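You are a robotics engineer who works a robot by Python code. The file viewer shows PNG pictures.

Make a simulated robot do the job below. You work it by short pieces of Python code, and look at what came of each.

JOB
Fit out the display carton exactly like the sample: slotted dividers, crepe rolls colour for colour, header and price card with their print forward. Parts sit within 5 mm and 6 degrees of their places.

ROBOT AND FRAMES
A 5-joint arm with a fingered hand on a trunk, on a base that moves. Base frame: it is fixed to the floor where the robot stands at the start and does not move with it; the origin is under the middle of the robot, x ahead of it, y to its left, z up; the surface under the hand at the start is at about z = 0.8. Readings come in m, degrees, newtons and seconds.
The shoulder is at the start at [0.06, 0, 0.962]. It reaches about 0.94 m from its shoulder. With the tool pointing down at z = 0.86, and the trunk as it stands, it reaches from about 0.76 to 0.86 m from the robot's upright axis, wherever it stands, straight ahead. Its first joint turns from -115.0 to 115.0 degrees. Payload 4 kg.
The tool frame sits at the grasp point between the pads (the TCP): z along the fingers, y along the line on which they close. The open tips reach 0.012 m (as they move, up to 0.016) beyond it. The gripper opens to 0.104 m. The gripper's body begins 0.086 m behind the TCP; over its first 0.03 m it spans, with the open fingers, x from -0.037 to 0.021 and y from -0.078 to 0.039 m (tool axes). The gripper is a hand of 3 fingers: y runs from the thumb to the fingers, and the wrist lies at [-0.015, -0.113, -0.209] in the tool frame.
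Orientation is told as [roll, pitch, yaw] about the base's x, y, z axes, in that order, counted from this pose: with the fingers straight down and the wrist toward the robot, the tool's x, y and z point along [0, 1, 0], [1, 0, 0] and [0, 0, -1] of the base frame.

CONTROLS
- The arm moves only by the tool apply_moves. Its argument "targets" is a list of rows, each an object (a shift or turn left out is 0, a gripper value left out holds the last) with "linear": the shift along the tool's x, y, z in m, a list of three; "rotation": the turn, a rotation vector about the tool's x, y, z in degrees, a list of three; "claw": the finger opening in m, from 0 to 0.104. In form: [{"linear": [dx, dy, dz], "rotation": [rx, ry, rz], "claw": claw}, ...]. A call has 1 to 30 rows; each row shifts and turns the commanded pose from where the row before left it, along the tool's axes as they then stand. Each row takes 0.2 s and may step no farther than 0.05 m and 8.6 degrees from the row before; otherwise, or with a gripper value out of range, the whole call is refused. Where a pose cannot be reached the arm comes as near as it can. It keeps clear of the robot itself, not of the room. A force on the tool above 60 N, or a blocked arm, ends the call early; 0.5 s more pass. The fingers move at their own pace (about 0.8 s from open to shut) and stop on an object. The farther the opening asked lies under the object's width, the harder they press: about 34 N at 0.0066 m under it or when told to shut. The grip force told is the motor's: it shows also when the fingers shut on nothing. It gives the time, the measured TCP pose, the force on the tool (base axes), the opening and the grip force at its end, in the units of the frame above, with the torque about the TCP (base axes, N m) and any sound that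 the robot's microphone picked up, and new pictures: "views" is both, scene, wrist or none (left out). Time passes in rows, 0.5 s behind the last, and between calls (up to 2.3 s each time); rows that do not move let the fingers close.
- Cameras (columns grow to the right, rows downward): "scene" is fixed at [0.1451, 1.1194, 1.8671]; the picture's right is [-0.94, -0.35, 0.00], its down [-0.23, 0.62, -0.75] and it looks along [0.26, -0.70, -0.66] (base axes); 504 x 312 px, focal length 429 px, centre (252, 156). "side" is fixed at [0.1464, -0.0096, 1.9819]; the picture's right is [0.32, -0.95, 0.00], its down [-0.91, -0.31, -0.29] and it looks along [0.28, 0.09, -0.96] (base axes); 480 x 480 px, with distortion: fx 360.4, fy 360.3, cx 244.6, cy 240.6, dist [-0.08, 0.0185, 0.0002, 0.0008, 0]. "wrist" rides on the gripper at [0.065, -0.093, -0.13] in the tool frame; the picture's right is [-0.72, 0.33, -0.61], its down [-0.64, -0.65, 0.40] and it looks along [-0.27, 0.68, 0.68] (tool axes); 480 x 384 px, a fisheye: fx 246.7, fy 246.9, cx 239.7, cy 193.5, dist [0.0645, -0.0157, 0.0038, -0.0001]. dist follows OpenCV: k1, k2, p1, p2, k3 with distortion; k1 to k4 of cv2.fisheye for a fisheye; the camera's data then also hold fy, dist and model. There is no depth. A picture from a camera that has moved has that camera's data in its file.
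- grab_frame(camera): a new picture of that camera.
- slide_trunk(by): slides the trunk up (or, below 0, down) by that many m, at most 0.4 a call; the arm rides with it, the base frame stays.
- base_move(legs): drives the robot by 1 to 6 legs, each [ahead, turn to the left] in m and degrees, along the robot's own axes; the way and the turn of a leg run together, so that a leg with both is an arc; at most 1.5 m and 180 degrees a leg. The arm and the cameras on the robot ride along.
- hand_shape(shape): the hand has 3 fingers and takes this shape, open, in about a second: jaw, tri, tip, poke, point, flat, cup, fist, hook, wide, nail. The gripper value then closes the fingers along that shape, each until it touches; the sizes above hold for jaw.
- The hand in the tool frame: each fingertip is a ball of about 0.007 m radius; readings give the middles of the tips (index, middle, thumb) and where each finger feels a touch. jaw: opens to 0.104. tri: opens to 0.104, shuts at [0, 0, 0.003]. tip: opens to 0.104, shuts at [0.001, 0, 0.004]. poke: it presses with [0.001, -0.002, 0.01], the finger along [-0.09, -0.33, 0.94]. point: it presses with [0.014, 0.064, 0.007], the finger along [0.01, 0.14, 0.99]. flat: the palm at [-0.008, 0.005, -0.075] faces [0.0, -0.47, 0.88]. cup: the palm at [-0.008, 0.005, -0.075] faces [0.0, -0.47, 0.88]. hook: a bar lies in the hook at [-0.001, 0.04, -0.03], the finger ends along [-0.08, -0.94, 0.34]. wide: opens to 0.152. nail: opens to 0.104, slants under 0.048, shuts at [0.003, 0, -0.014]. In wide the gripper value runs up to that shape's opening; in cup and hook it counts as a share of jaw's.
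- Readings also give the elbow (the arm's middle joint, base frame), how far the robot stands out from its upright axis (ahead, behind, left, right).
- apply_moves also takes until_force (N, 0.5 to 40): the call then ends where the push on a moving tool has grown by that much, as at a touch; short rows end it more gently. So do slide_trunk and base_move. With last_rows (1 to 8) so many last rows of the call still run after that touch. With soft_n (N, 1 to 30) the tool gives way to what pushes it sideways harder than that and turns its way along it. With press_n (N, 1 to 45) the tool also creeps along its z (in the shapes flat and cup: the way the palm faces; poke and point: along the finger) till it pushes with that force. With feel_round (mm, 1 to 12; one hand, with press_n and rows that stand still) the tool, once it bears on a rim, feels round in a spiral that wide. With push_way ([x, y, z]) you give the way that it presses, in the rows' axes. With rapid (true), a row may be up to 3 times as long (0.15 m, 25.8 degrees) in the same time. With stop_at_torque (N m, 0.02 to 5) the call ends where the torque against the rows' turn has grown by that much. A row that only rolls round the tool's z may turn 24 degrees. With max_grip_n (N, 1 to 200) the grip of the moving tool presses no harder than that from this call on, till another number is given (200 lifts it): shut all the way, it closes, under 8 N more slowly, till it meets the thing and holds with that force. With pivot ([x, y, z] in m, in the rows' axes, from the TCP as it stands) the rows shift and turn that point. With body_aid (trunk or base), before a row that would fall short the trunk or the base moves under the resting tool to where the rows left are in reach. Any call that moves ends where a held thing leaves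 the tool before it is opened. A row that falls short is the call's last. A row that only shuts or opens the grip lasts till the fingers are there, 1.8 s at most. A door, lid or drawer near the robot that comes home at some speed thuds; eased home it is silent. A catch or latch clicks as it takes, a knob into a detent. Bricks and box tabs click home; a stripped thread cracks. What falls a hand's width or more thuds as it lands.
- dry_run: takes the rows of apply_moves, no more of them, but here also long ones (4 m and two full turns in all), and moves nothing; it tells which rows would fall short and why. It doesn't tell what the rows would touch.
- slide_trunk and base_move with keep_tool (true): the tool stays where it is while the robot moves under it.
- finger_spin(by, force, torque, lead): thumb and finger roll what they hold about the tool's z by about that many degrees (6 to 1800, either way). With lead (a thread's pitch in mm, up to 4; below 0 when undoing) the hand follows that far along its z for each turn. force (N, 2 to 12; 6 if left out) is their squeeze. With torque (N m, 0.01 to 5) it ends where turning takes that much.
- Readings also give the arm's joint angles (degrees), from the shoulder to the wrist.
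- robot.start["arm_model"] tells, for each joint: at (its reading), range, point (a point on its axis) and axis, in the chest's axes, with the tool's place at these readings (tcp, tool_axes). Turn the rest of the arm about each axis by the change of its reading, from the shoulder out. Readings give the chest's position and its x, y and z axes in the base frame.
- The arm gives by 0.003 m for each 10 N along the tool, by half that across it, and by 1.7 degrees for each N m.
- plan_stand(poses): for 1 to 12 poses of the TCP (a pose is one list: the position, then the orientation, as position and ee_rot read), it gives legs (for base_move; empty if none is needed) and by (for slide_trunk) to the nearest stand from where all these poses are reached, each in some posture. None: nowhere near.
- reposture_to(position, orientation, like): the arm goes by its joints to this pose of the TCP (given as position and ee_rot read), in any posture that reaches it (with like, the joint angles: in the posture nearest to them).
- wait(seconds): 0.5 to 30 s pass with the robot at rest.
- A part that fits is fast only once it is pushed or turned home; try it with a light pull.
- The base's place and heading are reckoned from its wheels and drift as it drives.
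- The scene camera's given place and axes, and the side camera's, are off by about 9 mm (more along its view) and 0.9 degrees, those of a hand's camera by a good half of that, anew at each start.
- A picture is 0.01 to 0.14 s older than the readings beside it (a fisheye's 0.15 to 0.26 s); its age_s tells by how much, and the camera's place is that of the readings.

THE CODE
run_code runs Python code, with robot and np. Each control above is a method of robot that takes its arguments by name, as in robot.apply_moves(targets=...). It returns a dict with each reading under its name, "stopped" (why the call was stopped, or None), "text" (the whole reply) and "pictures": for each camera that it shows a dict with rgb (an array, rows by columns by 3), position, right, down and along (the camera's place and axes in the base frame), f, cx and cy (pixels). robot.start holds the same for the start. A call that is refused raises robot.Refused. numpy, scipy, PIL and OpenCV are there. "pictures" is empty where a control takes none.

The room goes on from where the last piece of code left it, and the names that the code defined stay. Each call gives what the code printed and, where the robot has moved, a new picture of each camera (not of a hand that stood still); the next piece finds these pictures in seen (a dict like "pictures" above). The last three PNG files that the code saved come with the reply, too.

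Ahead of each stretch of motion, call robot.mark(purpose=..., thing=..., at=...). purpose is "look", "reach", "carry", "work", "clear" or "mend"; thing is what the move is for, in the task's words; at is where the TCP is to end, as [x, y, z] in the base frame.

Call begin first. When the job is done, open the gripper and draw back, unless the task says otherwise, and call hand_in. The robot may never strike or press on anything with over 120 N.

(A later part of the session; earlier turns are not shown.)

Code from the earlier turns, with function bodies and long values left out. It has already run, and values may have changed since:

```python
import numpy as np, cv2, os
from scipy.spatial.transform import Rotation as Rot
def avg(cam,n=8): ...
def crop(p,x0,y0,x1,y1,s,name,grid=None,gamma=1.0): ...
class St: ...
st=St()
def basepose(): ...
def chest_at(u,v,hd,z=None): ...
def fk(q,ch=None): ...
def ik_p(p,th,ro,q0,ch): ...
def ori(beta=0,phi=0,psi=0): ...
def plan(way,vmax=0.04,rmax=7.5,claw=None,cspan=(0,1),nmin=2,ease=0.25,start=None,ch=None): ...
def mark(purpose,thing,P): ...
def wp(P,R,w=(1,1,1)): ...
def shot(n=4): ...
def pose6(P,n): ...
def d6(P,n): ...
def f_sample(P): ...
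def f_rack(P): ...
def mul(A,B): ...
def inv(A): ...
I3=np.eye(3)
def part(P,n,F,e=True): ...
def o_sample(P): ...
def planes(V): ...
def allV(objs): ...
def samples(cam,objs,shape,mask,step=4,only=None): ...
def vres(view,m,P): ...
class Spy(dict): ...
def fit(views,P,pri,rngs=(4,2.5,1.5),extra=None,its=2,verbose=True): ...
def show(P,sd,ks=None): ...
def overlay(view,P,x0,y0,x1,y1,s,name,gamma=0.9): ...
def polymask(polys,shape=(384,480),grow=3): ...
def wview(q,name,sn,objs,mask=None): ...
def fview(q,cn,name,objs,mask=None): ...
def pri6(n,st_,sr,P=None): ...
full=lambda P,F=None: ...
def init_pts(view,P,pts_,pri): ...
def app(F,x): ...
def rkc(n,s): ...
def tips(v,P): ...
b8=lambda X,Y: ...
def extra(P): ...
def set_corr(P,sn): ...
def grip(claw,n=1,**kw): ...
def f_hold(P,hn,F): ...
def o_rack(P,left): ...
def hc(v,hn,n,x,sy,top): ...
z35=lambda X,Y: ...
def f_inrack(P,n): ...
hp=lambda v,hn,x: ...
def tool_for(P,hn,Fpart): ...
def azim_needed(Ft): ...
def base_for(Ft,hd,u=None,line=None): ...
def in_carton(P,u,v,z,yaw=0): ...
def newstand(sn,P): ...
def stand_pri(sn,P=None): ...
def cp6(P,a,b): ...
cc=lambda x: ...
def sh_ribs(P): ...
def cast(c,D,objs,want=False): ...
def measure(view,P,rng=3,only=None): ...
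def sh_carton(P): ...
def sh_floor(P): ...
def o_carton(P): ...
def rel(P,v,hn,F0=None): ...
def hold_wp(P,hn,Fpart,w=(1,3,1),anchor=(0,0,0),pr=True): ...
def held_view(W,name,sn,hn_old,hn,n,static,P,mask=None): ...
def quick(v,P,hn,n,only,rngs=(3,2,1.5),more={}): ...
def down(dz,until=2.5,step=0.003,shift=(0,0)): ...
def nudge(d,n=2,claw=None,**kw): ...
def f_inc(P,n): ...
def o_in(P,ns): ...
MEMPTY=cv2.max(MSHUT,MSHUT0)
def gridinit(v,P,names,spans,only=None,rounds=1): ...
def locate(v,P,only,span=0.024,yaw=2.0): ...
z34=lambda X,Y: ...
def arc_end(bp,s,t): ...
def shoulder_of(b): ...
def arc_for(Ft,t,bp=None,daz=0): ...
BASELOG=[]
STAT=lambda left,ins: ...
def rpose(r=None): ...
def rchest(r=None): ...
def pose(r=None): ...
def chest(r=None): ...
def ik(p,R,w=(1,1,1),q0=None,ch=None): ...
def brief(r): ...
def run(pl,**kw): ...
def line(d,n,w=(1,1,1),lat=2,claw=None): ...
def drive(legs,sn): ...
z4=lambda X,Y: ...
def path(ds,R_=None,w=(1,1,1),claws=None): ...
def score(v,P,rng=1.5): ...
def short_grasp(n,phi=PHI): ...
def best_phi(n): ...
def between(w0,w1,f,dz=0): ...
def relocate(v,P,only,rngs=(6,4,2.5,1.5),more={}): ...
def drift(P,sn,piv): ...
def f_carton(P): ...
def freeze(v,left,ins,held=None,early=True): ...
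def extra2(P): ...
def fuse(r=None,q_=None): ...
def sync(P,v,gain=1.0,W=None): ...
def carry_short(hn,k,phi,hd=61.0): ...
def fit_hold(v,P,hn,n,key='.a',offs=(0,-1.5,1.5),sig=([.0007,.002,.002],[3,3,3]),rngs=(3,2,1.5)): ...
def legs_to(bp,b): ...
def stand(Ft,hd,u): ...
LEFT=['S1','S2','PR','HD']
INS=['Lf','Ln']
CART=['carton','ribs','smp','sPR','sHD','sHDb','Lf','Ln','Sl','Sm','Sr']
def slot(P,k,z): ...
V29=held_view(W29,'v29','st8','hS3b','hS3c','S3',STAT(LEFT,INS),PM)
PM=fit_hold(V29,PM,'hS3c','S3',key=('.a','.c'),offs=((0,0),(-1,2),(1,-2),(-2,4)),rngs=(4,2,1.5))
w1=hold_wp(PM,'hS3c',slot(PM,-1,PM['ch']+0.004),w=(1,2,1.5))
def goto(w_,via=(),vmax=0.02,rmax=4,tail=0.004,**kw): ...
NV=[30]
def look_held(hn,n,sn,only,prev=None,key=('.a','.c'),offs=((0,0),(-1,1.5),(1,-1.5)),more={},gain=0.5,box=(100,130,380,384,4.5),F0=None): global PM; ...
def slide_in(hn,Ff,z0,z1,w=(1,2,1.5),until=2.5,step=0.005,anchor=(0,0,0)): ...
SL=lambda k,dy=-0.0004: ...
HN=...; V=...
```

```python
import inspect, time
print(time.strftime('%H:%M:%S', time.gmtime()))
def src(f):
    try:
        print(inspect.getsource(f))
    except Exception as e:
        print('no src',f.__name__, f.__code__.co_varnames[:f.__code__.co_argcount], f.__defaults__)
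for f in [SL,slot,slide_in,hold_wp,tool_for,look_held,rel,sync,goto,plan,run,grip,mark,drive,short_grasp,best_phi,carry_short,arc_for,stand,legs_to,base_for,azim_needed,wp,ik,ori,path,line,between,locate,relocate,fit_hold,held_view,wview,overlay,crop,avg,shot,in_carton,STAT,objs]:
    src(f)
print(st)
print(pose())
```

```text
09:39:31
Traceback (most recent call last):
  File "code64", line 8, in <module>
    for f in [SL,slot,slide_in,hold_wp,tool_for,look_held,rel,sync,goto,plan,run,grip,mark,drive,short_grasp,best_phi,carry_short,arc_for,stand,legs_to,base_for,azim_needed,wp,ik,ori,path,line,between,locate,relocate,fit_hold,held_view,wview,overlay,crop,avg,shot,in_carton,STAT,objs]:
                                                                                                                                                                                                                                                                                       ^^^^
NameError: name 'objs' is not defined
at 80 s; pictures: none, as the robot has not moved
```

```python
import types
G=globals()
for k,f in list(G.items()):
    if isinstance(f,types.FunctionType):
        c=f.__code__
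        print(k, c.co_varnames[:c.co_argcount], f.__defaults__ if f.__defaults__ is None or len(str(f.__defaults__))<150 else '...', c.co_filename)
print(st)
print(pose())
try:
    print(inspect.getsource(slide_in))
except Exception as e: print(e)
```

```text
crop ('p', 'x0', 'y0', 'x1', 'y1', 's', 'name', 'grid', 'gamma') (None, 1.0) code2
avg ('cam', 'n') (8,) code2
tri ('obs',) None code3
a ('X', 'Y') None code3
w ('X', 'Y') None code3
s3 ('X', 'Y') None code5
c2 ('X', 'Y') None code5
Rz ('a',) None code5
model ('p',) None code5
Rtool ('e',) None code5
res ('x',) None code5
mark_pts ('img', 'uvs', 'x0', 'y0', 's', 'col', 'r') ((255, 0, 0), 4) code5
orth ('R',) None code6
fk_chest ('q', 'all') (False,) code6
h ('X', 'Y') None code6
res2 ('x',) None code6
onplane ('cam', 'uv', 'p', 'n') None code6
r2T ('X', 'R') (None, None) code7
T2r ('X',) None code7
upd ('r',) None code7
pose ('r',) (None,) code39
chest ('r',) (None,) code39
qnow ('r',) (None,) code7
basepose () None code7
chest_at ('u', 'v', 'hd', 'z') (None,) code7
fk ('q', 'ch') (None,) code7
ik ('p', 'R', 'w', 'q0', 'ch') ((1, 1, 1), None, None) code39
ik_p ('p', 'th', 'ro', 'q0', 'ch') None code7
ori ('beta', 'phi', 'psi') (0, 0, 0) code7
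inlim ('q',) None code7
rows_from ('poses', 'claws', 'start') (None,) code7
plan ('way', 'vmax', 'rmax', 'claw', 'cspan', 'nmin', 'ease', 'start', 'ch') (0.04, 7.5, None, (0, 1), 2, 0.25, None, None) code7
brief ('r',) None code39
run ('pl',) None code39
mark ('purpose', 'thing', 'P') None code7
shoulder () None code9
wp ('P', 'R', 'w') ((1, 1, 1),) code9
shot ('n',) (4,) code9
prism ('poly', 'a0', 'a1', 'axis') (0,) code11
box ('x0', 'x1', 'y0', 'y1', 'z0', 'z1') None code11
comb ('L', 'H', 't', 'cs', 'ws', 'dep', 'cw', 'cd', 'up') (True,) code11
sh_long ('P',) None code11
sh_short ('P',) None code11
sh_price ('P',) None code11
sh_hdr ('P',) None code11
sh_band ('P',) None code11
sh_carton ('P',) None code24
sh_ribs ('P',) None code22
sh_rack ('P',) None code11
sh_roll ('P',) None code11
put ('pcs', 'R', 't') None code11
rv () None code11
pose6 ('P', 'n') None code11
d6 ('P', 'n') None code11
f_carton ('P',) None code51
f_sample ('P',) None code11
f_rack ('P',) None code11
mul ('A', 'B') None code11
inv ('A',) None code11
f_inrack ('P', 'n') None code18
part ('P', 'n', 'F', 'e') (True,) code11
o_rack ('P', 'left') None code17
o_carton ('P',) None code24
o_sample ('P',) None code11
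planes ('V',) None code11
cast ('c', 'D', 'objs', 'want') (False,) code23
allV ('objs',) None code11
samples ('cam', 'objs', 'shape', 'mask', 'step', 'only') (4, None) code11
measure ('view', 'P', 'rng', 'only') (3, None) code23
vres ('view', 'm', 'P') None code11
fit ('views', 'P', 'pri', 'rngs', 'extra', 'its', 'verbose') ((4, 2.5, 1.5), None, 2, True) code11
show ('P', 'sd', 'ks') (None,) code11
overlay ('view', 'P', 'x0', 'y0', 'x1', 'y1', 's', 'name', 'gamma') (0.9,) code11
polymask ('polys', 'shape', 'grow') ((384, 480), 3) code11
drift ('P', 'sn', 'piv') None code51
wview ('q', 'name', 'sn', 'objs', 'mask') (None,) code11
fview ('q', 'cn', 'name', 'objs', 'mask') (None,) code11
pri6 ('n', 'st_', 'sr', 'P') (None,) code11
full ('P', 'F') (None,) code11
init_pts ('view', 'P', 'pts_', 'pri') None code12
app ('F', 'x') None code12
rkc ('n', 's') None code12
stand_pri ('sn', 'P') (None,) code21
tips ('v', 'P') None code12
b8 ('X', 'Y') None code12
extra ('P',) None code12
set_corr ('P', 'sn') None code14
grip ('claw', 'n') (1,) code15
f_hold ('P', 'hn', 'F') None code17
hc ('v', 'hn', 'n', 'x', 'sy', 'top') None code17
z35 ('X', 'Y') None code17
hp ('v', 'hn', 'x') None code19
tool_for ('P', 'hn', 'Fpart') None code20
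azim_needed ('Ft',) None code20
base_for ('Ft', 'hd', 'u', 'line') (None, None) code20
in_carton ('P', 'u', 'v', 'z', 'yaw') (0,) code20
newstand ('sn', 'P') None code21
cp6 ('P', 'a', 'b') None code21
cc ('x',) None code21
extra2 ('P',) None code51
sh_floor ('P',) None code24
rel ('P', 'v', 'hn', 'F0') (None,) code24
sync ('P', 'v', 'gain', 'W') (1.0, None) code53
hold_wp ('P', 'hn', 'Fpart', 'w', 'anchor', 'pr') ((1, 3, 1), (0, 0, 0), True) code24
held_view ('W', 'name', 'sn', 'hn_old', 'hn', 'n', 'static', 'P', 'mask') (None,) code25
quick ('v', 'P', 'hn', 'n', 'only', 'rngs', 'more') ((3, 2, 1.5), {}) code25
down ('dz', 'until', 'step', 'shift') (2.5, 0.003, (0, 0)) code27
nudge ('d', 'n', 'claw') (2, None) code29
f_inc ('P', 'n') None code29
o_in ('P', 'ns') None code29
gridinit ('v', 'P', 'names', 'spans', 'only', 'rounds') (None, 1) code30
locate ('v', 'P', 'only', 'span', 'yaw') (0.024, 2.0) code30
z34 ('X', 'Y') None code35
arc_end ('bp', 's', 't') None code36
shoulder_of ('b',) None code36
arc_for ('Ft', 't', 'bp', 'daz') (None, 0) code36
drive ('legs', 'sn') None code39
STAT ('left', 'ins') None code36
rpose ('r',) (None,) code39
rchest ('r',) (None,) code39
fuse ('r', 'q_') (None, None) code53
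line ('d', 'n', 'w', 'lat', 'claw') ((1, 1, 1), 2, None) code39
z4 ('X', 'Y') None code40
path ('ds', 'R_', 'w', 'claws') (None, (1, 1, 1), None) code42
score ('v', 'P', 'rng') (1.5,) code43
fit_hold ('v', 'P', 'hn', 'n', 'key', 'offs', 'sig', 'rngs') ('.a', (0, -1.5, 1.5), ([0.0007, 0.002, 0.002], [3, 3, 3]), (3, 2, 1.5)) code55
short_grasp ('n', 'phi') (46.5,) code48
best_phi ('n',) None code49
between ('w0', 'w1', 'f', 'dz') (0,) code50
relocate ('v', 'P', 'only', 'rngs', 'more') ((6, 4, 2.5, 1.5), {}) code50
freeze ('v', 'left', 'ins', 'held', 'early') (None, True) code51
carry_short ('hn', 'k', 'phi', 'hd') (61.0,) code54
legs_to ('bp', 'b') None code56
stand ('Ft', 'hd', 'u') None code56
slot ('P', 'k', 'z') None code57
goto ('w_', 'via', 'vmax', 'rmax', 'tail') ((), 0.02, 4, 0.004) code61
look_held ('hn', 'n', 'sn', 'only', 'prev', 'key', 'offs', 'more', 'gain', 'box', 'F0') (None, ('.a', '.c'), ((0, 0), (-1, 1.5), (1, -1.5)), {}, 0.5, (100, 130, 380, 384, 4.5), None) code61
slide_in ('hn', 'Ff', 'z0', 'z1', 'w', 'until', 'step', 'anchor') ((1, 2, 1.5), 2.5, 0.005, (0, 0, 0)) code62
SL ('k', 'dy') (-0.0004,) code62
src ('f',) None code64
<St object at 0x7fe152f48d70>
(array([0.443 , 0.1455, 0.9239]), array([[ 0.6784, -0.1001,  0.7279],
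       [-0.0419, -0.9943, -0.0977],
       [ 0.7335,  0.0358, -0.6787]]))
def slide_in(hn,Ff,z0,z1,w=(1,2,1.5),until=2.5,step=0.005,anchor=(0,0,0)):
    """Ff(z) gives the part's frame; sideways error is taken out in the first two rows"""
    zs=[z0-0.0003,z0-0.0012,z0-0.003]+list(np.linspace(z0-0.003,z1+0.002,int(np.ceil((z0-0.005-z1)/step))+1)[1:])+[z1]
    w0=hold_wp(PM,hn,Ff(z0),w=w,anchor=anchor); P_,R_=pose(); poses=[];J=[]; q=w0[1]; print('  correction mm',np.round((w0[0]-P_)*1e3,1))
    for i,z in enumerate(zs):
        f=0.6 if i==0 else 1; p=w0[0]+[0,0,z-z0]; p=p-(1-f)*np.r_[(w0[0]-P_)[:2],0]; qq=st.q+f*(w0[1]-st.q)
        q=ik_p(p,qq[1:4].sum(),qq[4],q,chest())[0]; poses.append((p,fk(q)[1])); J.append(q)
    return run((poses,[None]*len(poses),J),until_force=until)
at 80 s; pictures: none, as the robot has not moved
```

```python
print(CART, LEFT, INS, HN, pose()[0])
Ff=SL(-1,-0.0010)
w0=hold_wp(PM,HN,Ff(PM['ch']+0.002),w=(1,2,1.5))
mark('carry','short slotted divider',w0[0]+[0,0,-0.064])
r=goto(w0,vmax=0.003,rmax=1.5,tail=0,until_force=2.5)
V,HN=look_held(HN,'S3','st8',CART,prev=V,F0=slot(PM,-1,0))
```

```text
['carton', 'ribs', 'smp', 'sPR', 'sHD', 'sHDb', 'Lf', 'Ln', 'Sl', 'Sm', 'Sr'] ['S1', 'S2', 'PR', 'HD'] ['Lf', 'Ln'] hS3c_v32 [0.443  0.1455 0.9239]
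  wp [0.4418 0.1431 0.9218] turn err [-0.8112  0.2674 -0.9962] q [104.0569   6.6745 133.4195 -19.8967  56.3537] 
t 81.0 | stop - | P [0.4398 0.1434 0.9217] F [-0.6 -0.4 -0.3] grip 0.0001 20.1 q [104.    6.6 133.6 -20.3  56.4]
   touch [[0.0074, 0.0006, 0.0039], [-0.0115, 0.0008, 0.0015], [0.0013, -0.0014, 0.003]]
   err mm [-2.1  0.3 -0.1] deg [-0.04 -0.14 -0.28] rows 3
v33 n 273 / 470 med|r| 0.53
v33.x -0.0020(0.0002), v33.y -0.0041(0.0003), v33.z -0.0025(0.0002), v33.a -1.1003(0.1564), v33.b 2.1502(0.0866), v33.c -1.2380(0.0766)
hand vs plan [-3.4  3.   0.2] [-1.87 -2.14 -0.05]
hold [(0.68, (0, 0)), (0.68, (1, -1.5)), (0.67, (-1, 1.5))]
hS3c_v33.x -0.0006(0.0003), hS3c_v33.y -0.0002(0.0003), hS3c_v33.z 0.0035(0.0004), hS3c_v33.a 0.2719(0.4041), hS3c_v33.b 4.0432(0.1408), hS3c_v33.c 3.9326(0.2288)
  commanded - seen [ 0.2 -0.3  0.2]
REL [-1.77 -2.89 72.2 ] [ 1.57 -2.44 -1.14]
at 81 s; pictures: scene, wrist, side, c.png
```

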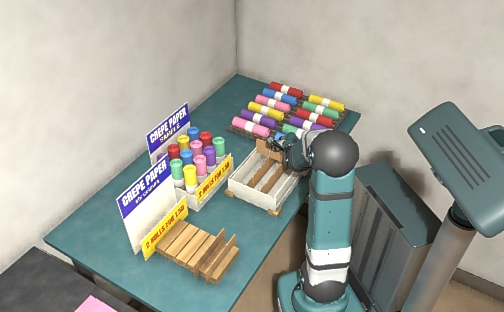

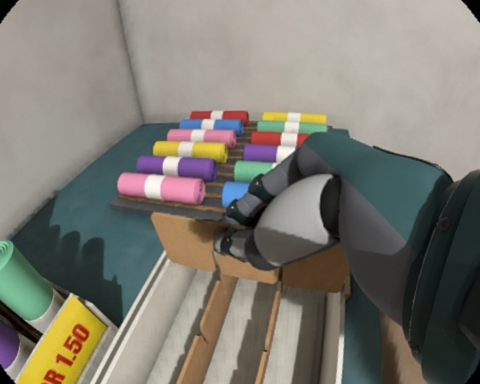

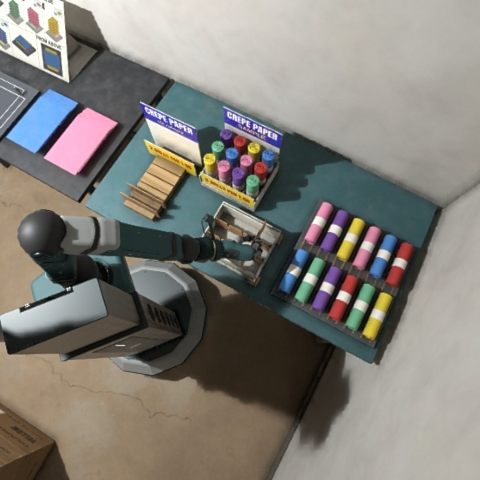

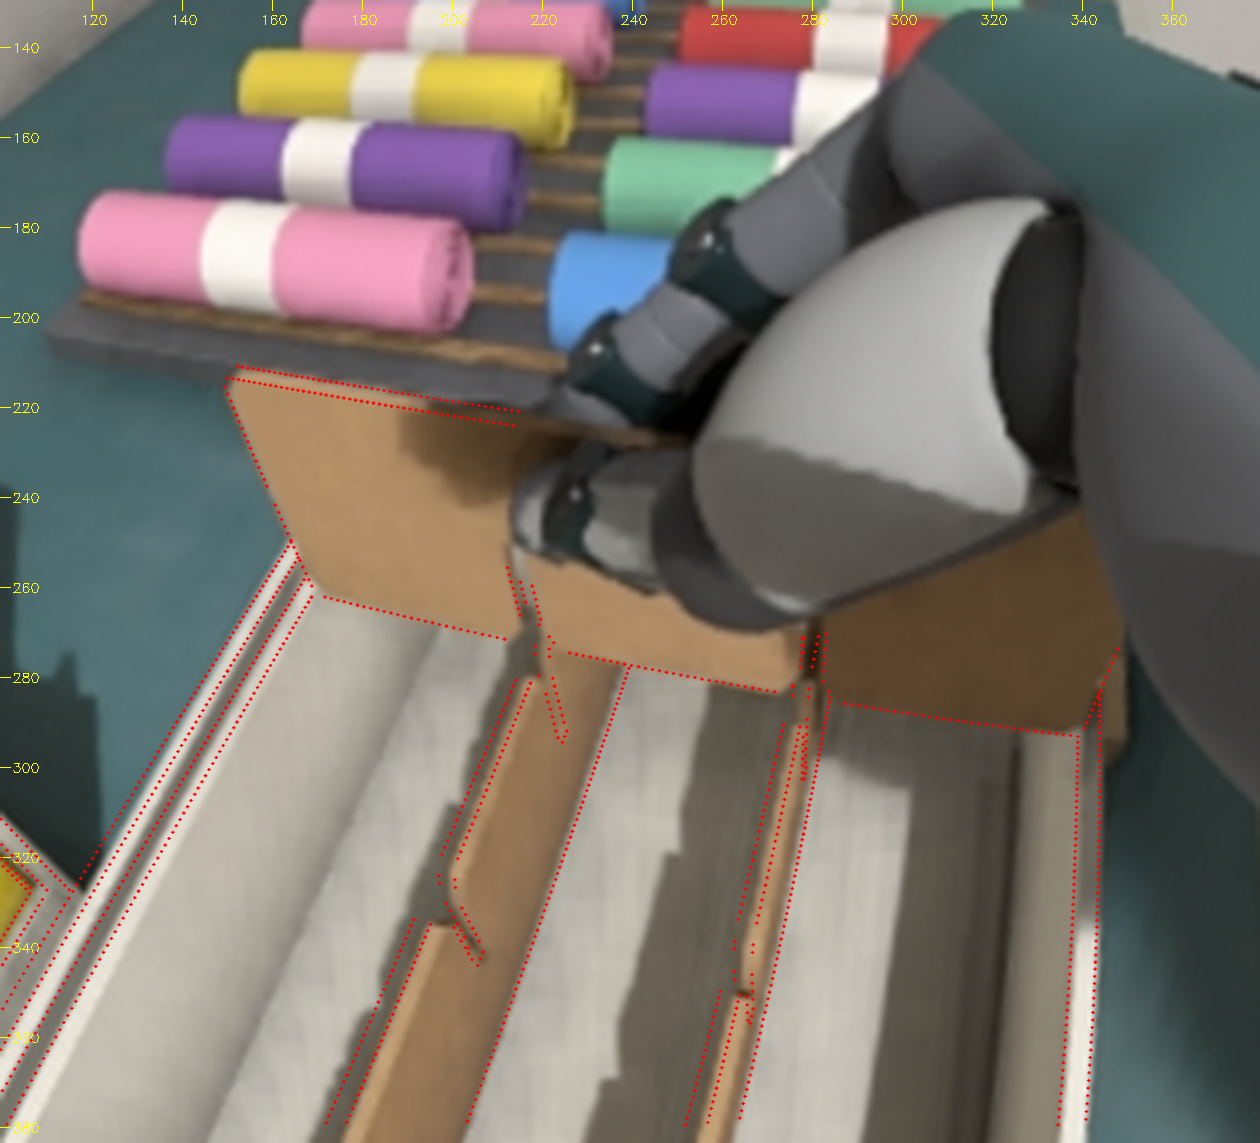

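```python
for n in ['v28','v29','v30','v31','v32','v33']: print(n,[round(PM.get(n+k,0),4) for k in('.x','.y','.z','.a','.b','.c')])
print([PM.get('st8'+k) for k in ('.x','.y','.z','.a','.b','.c')])
best=[]
for init in [None,'v32','v31']:
    Q=dict(PM)
    for k in('.x','.y','.z','.a','.b','.c'): Q['v33'+k]=0 if init is None else PM.get(init+k,0)
    vv=dict(V); vv['only']=CART
    Q,sd=fit([vv],Q,pri6('v33',.002,.2),rngs=(4,2.5,1.5)); show(Q,sd); s=score(vv,Q); print(s); best.append((s,Q))
best.sort(key=lambda b:-b[0]); Q=best[0][1]
overlay(V,Q,0,130,380,384,3.5,'c.png');
```

```text
v28 [0, 0, 0.001, 0.1749, 0.1211, 0]
v29 [0, 0, -0.0008, 0.1327, -0.0812, 0]
v30 [-0.0011, 0.0002, -0.001, 0.3021, -0.0432, -0.1502]
v31 [0.0007, 0.0, -0.0007, 0.3114, -0.01, -0.3124]
v32 [-0.0014, -0.0016, -0.001, 0.287, 0.1717, -0.238]
v33 [-0.002, -0.0041, -0.0025, -1.1003, 2.1502, -1.238]
[0.023693570285635464, 0.0007291396773825656, -0.0006612246838766389, None, None, -2.6234963315982074]
v33 n 440 / 465 med|r| 0.11
v33.x 0.0008(0.0001), v33.y -0.0018(0.0002), v33.z -0.0006(0.0001), v33.a 0.3620(0.0807), v33.b 0.0640(0.0449), v33.c 0.7030(0.0380)
0.8037034074883619
v33 n 271 / 472 med|r| 0.51
v33.x -0.0007(0.0002), v33.y -0.0013(0.0002), v33.z -0.0007(0.0002), v33.a 0.4013(0.1106), v33.b 1.0636(0.0874), v33.c -0.5990(0.0604)
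0.2349827659718852
v33 n 445 / 469 med|r| 0.09
v33.x 0.0009(0.0001), v33.y -0.0020(0.0002), v33.z -0.0006(0.0001), v33.a 0.4060(0.0781), v33.b 0.0446(0.0445), v33.c 0.7111(0.0366)
0.8223028376515438
at 81 s; pictures: c.png
```

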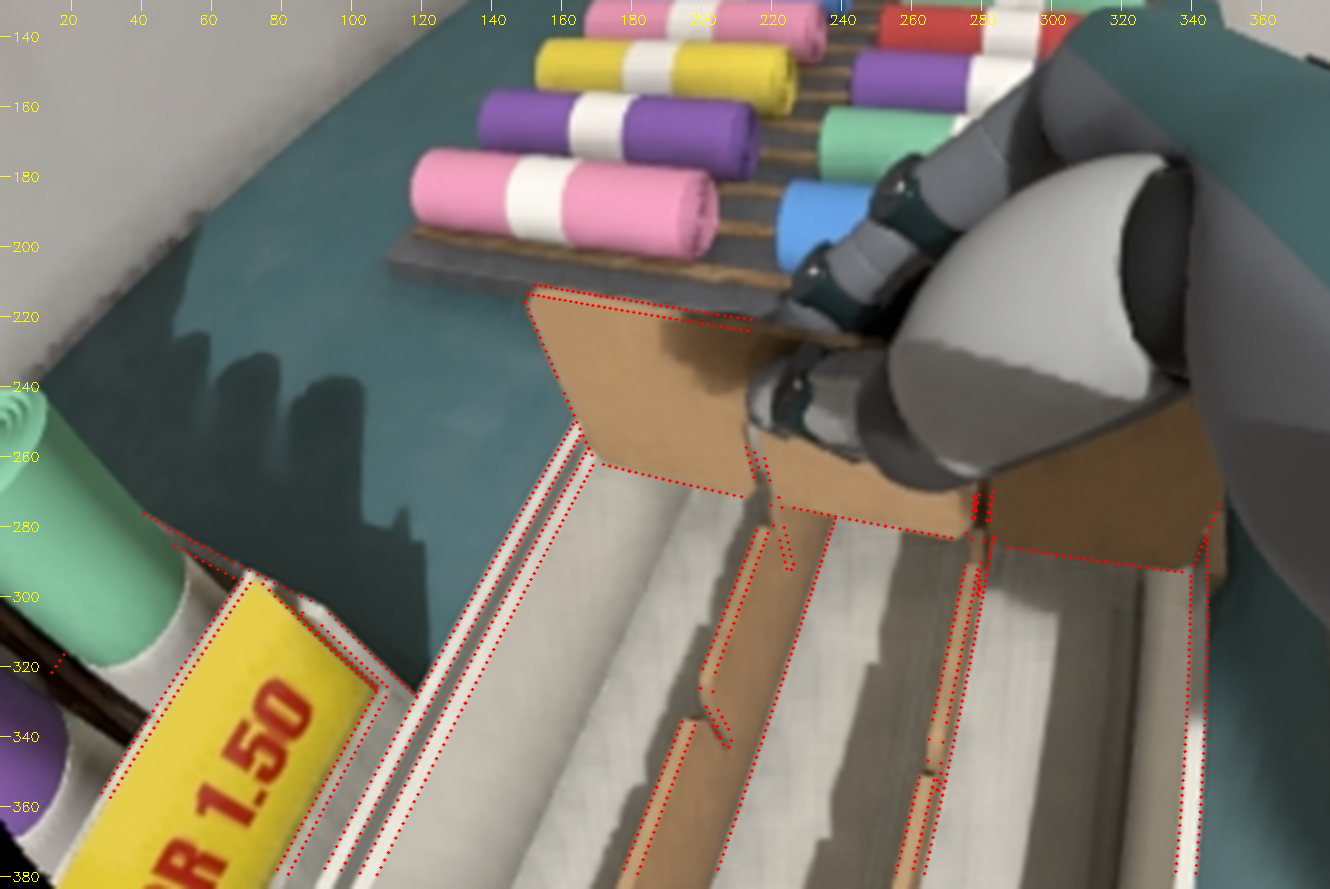

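```python
PM=Q
def reloc_ms(v,P,only,more={},inits=None,sig=(.003,.4)):
    """multi-start: readings, planned pose, and small turns about them"""
    vv=dict(v); vv['only']=only; n=v['name']; best=[]; K=('.x','.y','.z','.a','.b','.c')
    Q0=dict(P); Q0.update({n+k:0.0 for k in K}); p_,R_=pose(); D=mul(inv(v['tool'](Q0)),(R_,p_)); pl=np.r_[D[1],np.degrees(Rot.from_matrix(D[0]).as_rotvec())]
    for x in [pl,np.zeros(6),pl/2,pl+[0,0,0,.3,0,.5],pl+[0,0,0,.3,0,-.5],pl+[.0015,0,0,0,0,0],pl-[.0015,0,0,0,0,0]]:
        Q=dict(P); Q.update(zip([n+k for k in K],map(float,x)))
        Q,sd=fit([vv],Q,{**pri6(n,sig[0],sig[1],Q),**more},rngs=(4,2.5,1.5),verbose=False); best.append((score(vv,Q),Q,sd))
        if best[-1][0]>0.7: break
    print('reloc',[round(b[0],2) for b in best]); best.sort(key=lambda b:-b[0]); s,Q,sd=best[0]; show(Q,sd)
    print('hand vs plan',np.round((v['tool'](Q)[1]-pose()[0])*1e3,1),np.round(np.degrees(Rot.from_matrix(v['tool'](Q)[0]@pose()[1].T).as_rotvec()),2)); v['score']=s; return Q
def look_held(hn,n,sn,only,prev=None,key=('.a','.c'),offs=((0,0),(-1,1.5),(1,-1.5)),more={},gain=0.5,box=(100,130,380,384,4.5),F0=None):
    global PM
    W=shot(6); name='v%d'%NV[0]; NV[0]+=1; hn2=hn.split('_')[0]+'_'+name
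    v=held_view(W,name,sn,hn,hn2,n,STAT(list(LEFT),list(INS)),PM); v['W_']=W
    PM=reloc_ms(v,PM,only,more=more)
    PM=fit_hold(v,PM,hn2,n,key=key,offs=offs,rngs=(4,2,1.5))
    if v['score']>0.55: sync(PM,v,gain,W)
    else: print('NOT SYNCED')
    overlay(v,PM,*box,'c.png')
    if F0 is not None: print('REL',*[np.round(x,2) for x in rel(PM,v,hn2,F0)])
    return v,hn2
PM=fit_hold(V,PM,HN,'S3',key=('.a','.c'),offs=((0,0),(-1,1.5),(1,-1.5)),rngs=(4,2,1.5))
sync(PM,V,0.0,V['W_'])
print('REL',*[np.round(x,2) for x in rel(PM,V,HN,slot(PM,-1,0))])
F=f_hold(PM,HN,V['tool'](PM)); C=inv(f_carton(PM))
for y in(-1,1): print('corner',np.round(app(C,app(F,[0,y*0.1539/2,0]))*1e3,2),'wall',PM['iu']/2*1e3)
overlay(V,PM,140,200,360,330,6,'c.png');
```

```text
hold [(0.72, (-1, 1.5)), (0.69, (0, 0)), (0.56, (1, -1.5))]
hS3c_v33.x -0.0009(0.0002), hS3c_v33.y -0.0001(0.0003), hS3c_v33.z 0.0040(0.0003), hS3c_v33.a -0.1707(0.3751), hS3c_v33.b 4.0183(0.1336), hS3c_v33.c 3.6797(0.2124)
  commanded - seen [ 0.2 -0.3  0.1]
REL [-2.28 -1.63 73.99] [-0.74  0.16 -1.81]
corner [-77.87 -49.16  74.99] wall 78.64360479977131
corner [ 75.97 -53.03  73.  ] wall 78.64360479977131
at 81 s; pictures: c.png
```

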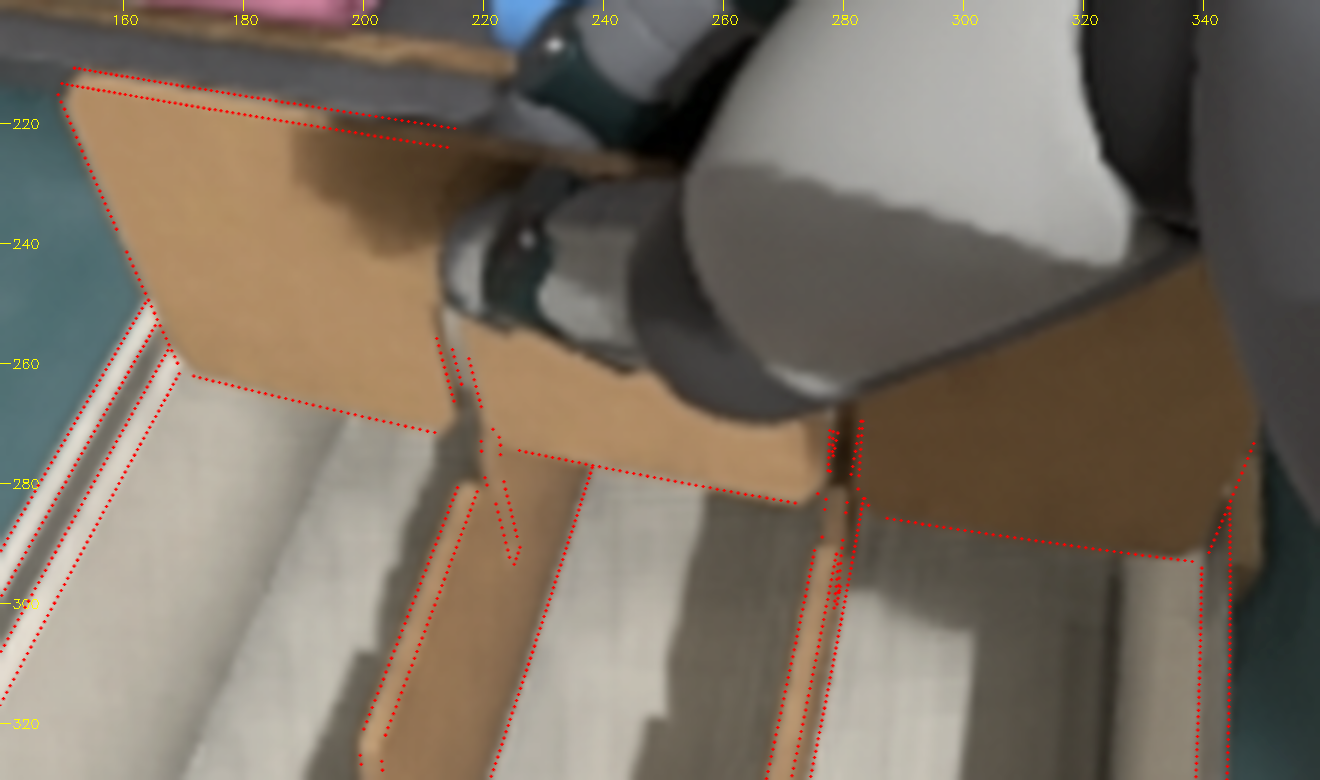

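```python
print({k:round(PM[k],4) for k in PM if k in('cw','cd','ws','dep','dh','t','pit','iu','iv','ch','fl')})
V33=V
r=slide_in(HN,SL(-1,-0.0011),0.074,PM['fl']+0.007)
V,HN=look_held(HN,'S3','st8',CART,F0=slot(PM,-1,0),box=(120,150,380,384,5))
```

```text
{'dh': 0.062, 'pit': 0.0535, 'ws': 0.0042, 'iu': 0.1573, 'iv': 0.2107, 'ch': 0.0696, 'fl': 0.0035}
  wp [0.4419 0.1427 0.9231] turn err [-1.1812  0.4128 -1.5462] q [104.0918   6.9849 134.1209 -22.3471  55.7491] 
  correction mm [ 0.1 -0.7 -0.1]
t 85.0 | stop stopped in row 16: the force on the tool changed by as much  | P [0.4418 0.1424 0.8582] F [0.7 0.4 1.5] grip 0.0001 19.8 q [104.2  16.9 135.7 -34.   55.4]
   touch [[0.0066, 0.0008, 0.0045], [-0.0117, 0.0007, 0.0031], [0.0012, -0.0024, 0.003]]
   err mm [-0.1 -0.4 -1.3] deg [-0.95  0.46  0.1 ] rows 16
reloc [0.77]
v34.x 0.0007(0.0000), v34.y -0.0011(0.0001), v34.z 0.0000(0.0001), v34.a -0.2724(0.0459), v34.b -0.3147(0.0332), v34.c -0.5005(0.0150)
hand vs plan [ 0.6 -0.9 -1.4] [-1.26  0.63  0.12]
hold [(0.66, (0, 0)), (0.66, (-1, 1.5)), (0.64, (1, -1.5))]
hS3c_v34.x -0.0008(0.0002), hS3c_v34.y -0.0009(0.0004), hS3c_v34.z 0.0028(0.0002), hS3c_v34.a 1.5495(0.4034), hS3c_v34.b 3.4282(0.1472), hS3c_v34.c 4.5523(0.2866)
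  commanded - seen [0.2 0.  0. ]
REL [ 3.64 -1.09  7.39] [ 0.4  -3.31 -0.44]
at 85 s; pictures: scene, wrist, side, c.png
```

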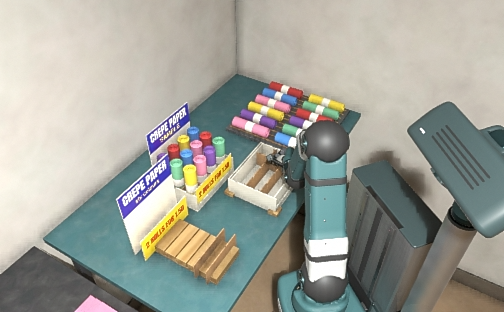

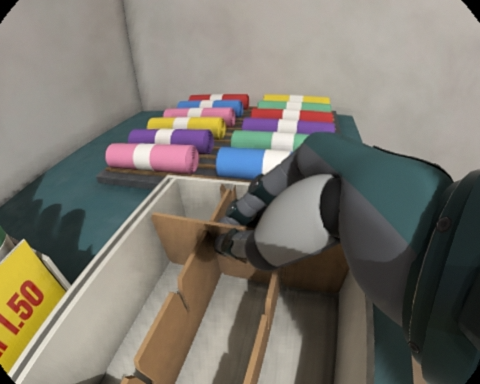

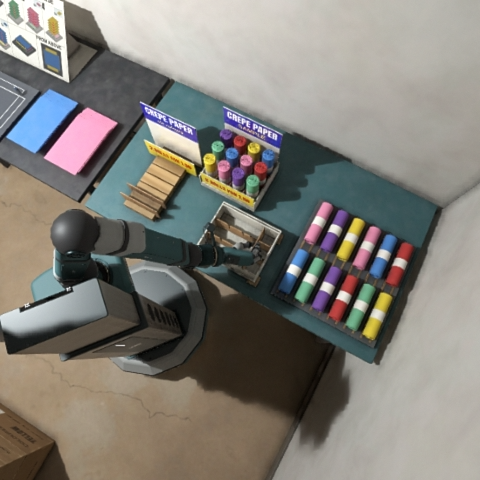

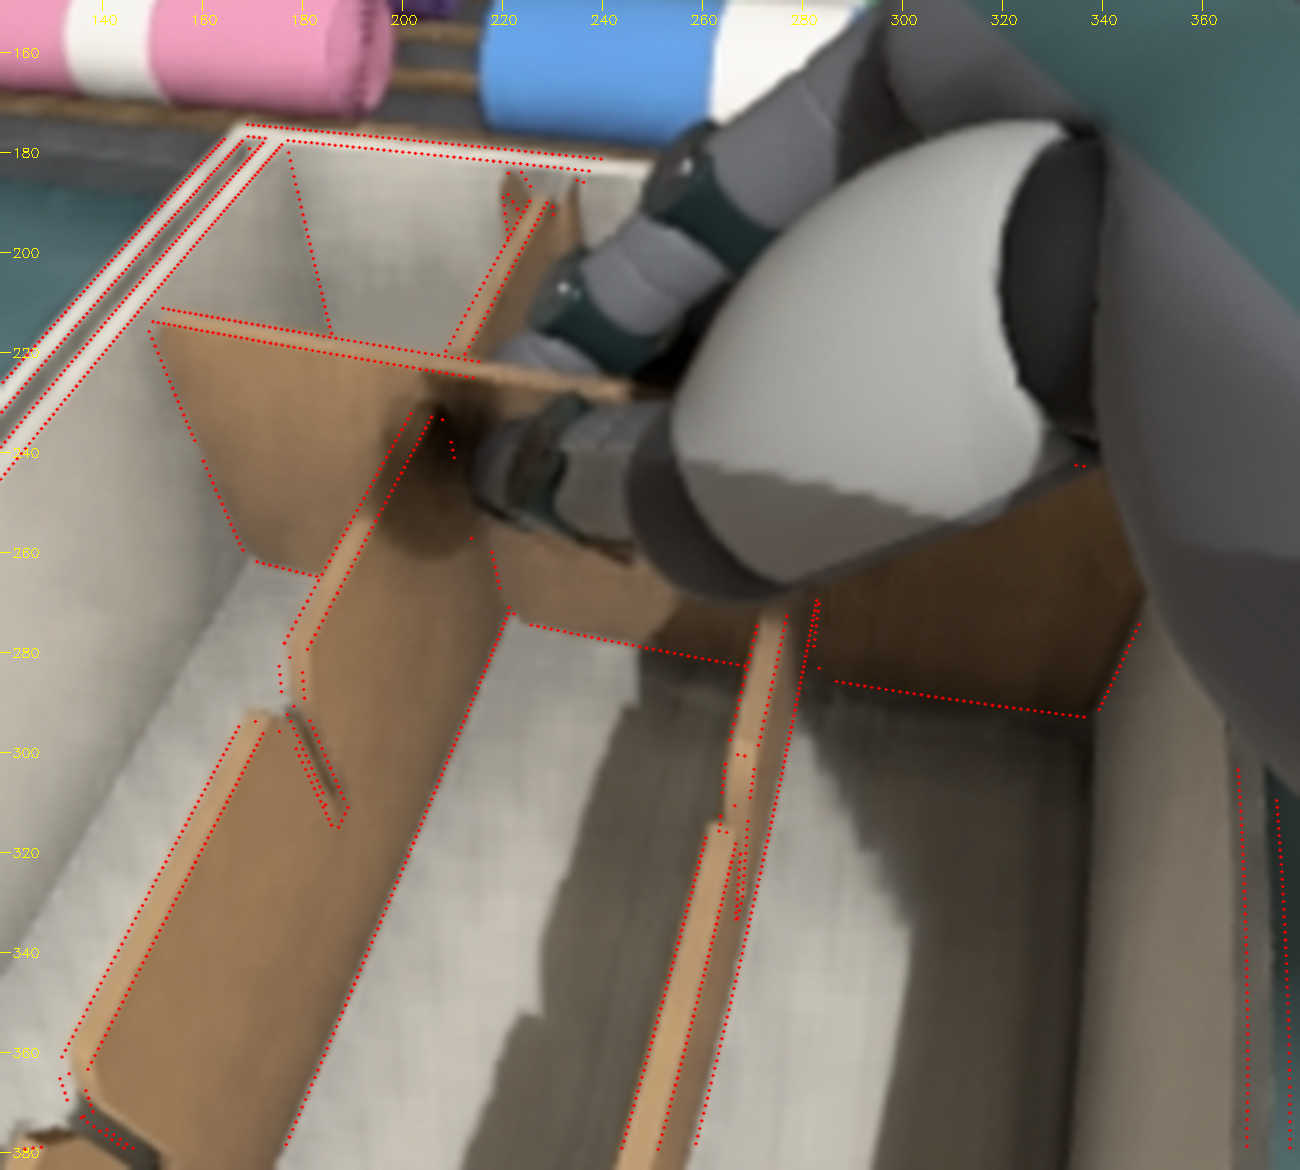

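```python
mark('clear','short slotted divider',pose()[0]+[0,0,0.08])
r=grip(0.012)
INS.append('Sr')
def look(sn,only,mask=None,more={},gain=0.5,box=(100,130,380,384,4.5),n=6):
    global PM
    W=shot(n); name='v%d'%NV[0]; NV[0]+=1
    v=wview(W,name,sn,(lambda S_:(lambda P,F:S_(P)))(STAT(list(LEFT),list(INS))),mask); v['W_']=W
    PM=reloc_ms(v,PM,only,more=more)
    if v['score']>0.5: sync(PM,v,gain,W)
    else: print('NOT SYNCED')
    if box: overlay(v,PM,*box,'c.png')
    return v
V=look('st8',CART,mask=MEMPTY,more=pri6('inSr',[.002,.001,.003],[1,2,1]),box=(120,150,380,384,5))
for b in BASELOG: print(b)
```

```text
t 86.3 | stop - | P [0.4415 0.142  0.8584] F [1.  5.1 1.1] grip 0.0124 0.1 q [104.3  17.1 135.8 -34.3  55.3]
   mean force [0.82, 1.46, 0.8]
   touch [None, [-0.014, 0.0456, -0.0242], None]
   tips [[0.0059, 0.0131, 0.0039], [-0.0106, 0.0143, 0.0036], [-0.0002, -0.0144, 0.0032]]
reloc [0.74]
v35.x -0.0004(0.0000), v35.y -0.0008(0.0001), v35.z 0.0019(0.0001), v35.a 0.0505(0.0540), v35.b -0.4981(0.0374), v35.c -0.1962(0.0152), inSr.x 0.0013(0.0003), inSr.y 0.0011(0.0002), inSr.z 0.0000(0.0005), inSr.a -1.0170(0.4445), inSr.b 0.4461(0.4223), inSr.c -0.5442(0.4060)
hand vs plan [-0.  -0.  -1.3] [0.16 0.07 0.2 ]
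  commanded - seen [-0.2 -0.   0.2]
('st4', array([-0.0085,  0.4569, 91.485 ]), [[-0.3770258657505393, -10]], array([-0.0316,  0.081 , 81.485 ]), array([-0.0282,  0.0818, 81.2974]))
('st5', array([-0.0347,  0.0829, 81.2951]), [[0.023867629739517504, 0]], array([-0.0311,  0.1065, 81.2951]), array([-0.0301,  0.1052, 81.4729]))
('st6', array([-0.0324,  0.1055, 81.3027]), [[-0.13362413858012134, 31]], array([ -0.0167,  -0.0256, 112.3027]), array([ -0.0155,  -0.0325, 113.6475]))
('st7', array([ -0.0144,  -0.034 , 113.0813]), [[0.5430931793061846, np.float64(-55.08126036289654)]], array([ 0.0262,  0.4868, 58.    ]), array([ 0.0263,  0.4674, 56.5457]))
('st8', array([ 0.0265,  0.4634, 57.3811]), [[0.039012558683042764, -6]], array([ 0.0493,  0.4951, 51.3811]), array([ 0.0517,  0.4961, 51.3143]))
at 86 s; pictures: scene, wrist, side, c.png
```

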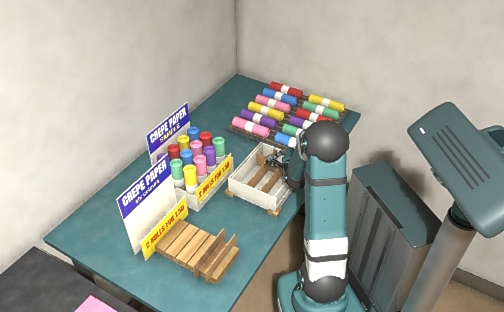

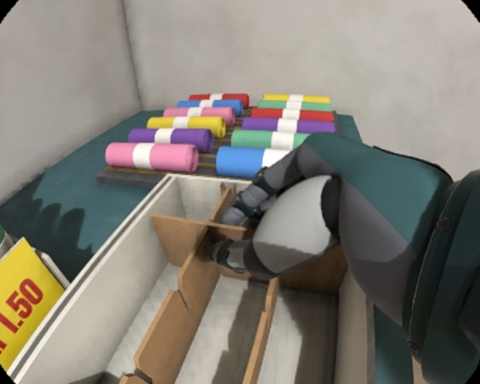

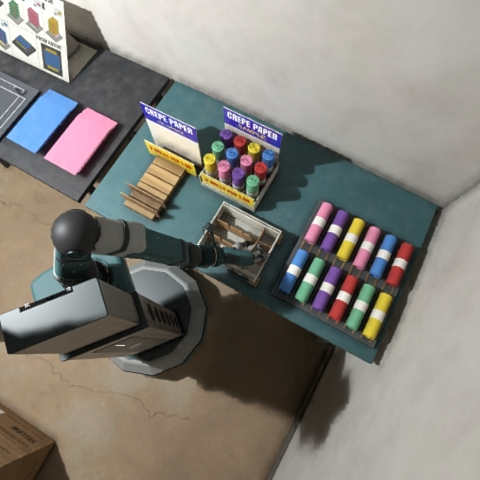

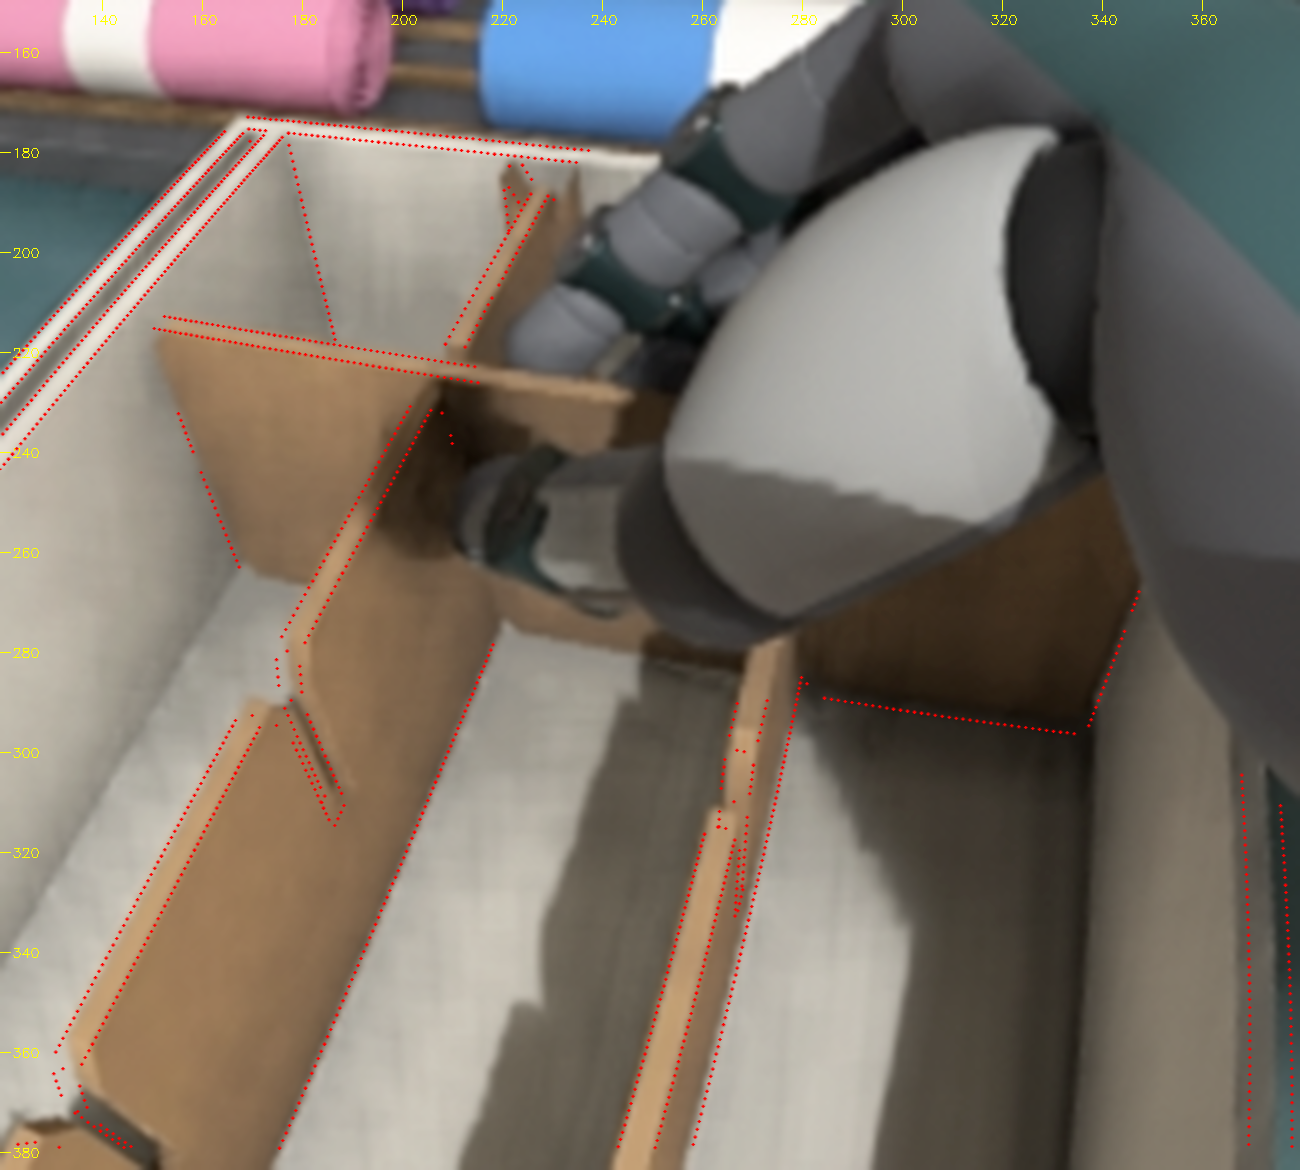

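```python
P_,R_=pose()
up=wp(P_+[0,0.0015,0.085],R_)
pl=plan([wp(P_+[0,0.0015,0.004],R_),wp(P_+[0,0.0015,0.025],R_),up],vmax=0.03,claw=0.022,cspan=(0.6,1))
r=run(pl)
V=look('st8',CART,mask=MEMPTY,more={**pri6('inSr',[.002,.001,.003],[1,2,1]),**pri6('cm',[.002,.002,0],[0,0,1],PM)},box=(60,130,400,384,4))
Fg=short_grasp('S2',47)
s,b=arc_for(Fg,60)
for f in np.linspace(0,1,6):
    bb=arc_end(basepose(),s*f,60*f); print(bb,fk(st.q,chest_at(*bb))[0])
```

```text
t 87.5 | stop - | P [0.4421 0.1412 0.9399] F [-0.1 -0.  -0.7] grip 0.0213 0.0 q [104.2   4.2 133.2 -18.8  55.4]
   err mm [ 0.2 -1.7 -1.7] deg [ 0.27 -0.56 -0.19] rows 4
reloc [0.69, 0.69, 0.69, 0.69, 0.69, 0.69, 0.69]
v36.x 0.0012(0.0002), v36.y -0.0016(0.0004), v36.z -0.0002(0.0003), v36.a -0.2396(0.1252), v36.b -0.3651(0.0620), v36.c -0.6607(0.0936), inSr.x 0.0015(0.0003), inSr.y -0.0002(0.0002), inSr.z 0.0023(0.0007), inSr.a -0.2671(0.4908), inSr.b -1.3894(0.1734), inSr.c 0.3364(0.2813), cm.x 0.0009(0.0002), cm.y -0.0007(0.0004), cm.c 0.1229(0.1351)
hand vs plan [-0.2 -0.6  0.9] [-0.34 -0.11  0.05]
  commanded - seen [-0.3  0.2  0.3]
arc -0.5247 60 ends [ -0.0228   0.0025 111.2781] az 44.29 q [ 66.9871  34.4871 101.8666 -13.353   60.6954]
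[ 0.0531  0.4978 51.2781] [0.4416 0.1426 0.9418]
[-0.0035  0.4096 63.2781] [0.4504 0.143  0.9418]
[-0.0406  0.3117 75.2781] [0.4588 0.1453 0.9418]
[-0.0564  0.2081 87.2781] [0.4666 0.1492 0.9418]
[-0.0504  0.1035 99.2781] [0.4734 0.1546 0.9418]
[ -0.0228   0.0025 111.2781] [0.479  0.1614 0.9418]
at 88 s; pictures: scene, wrist, side, c.png
```

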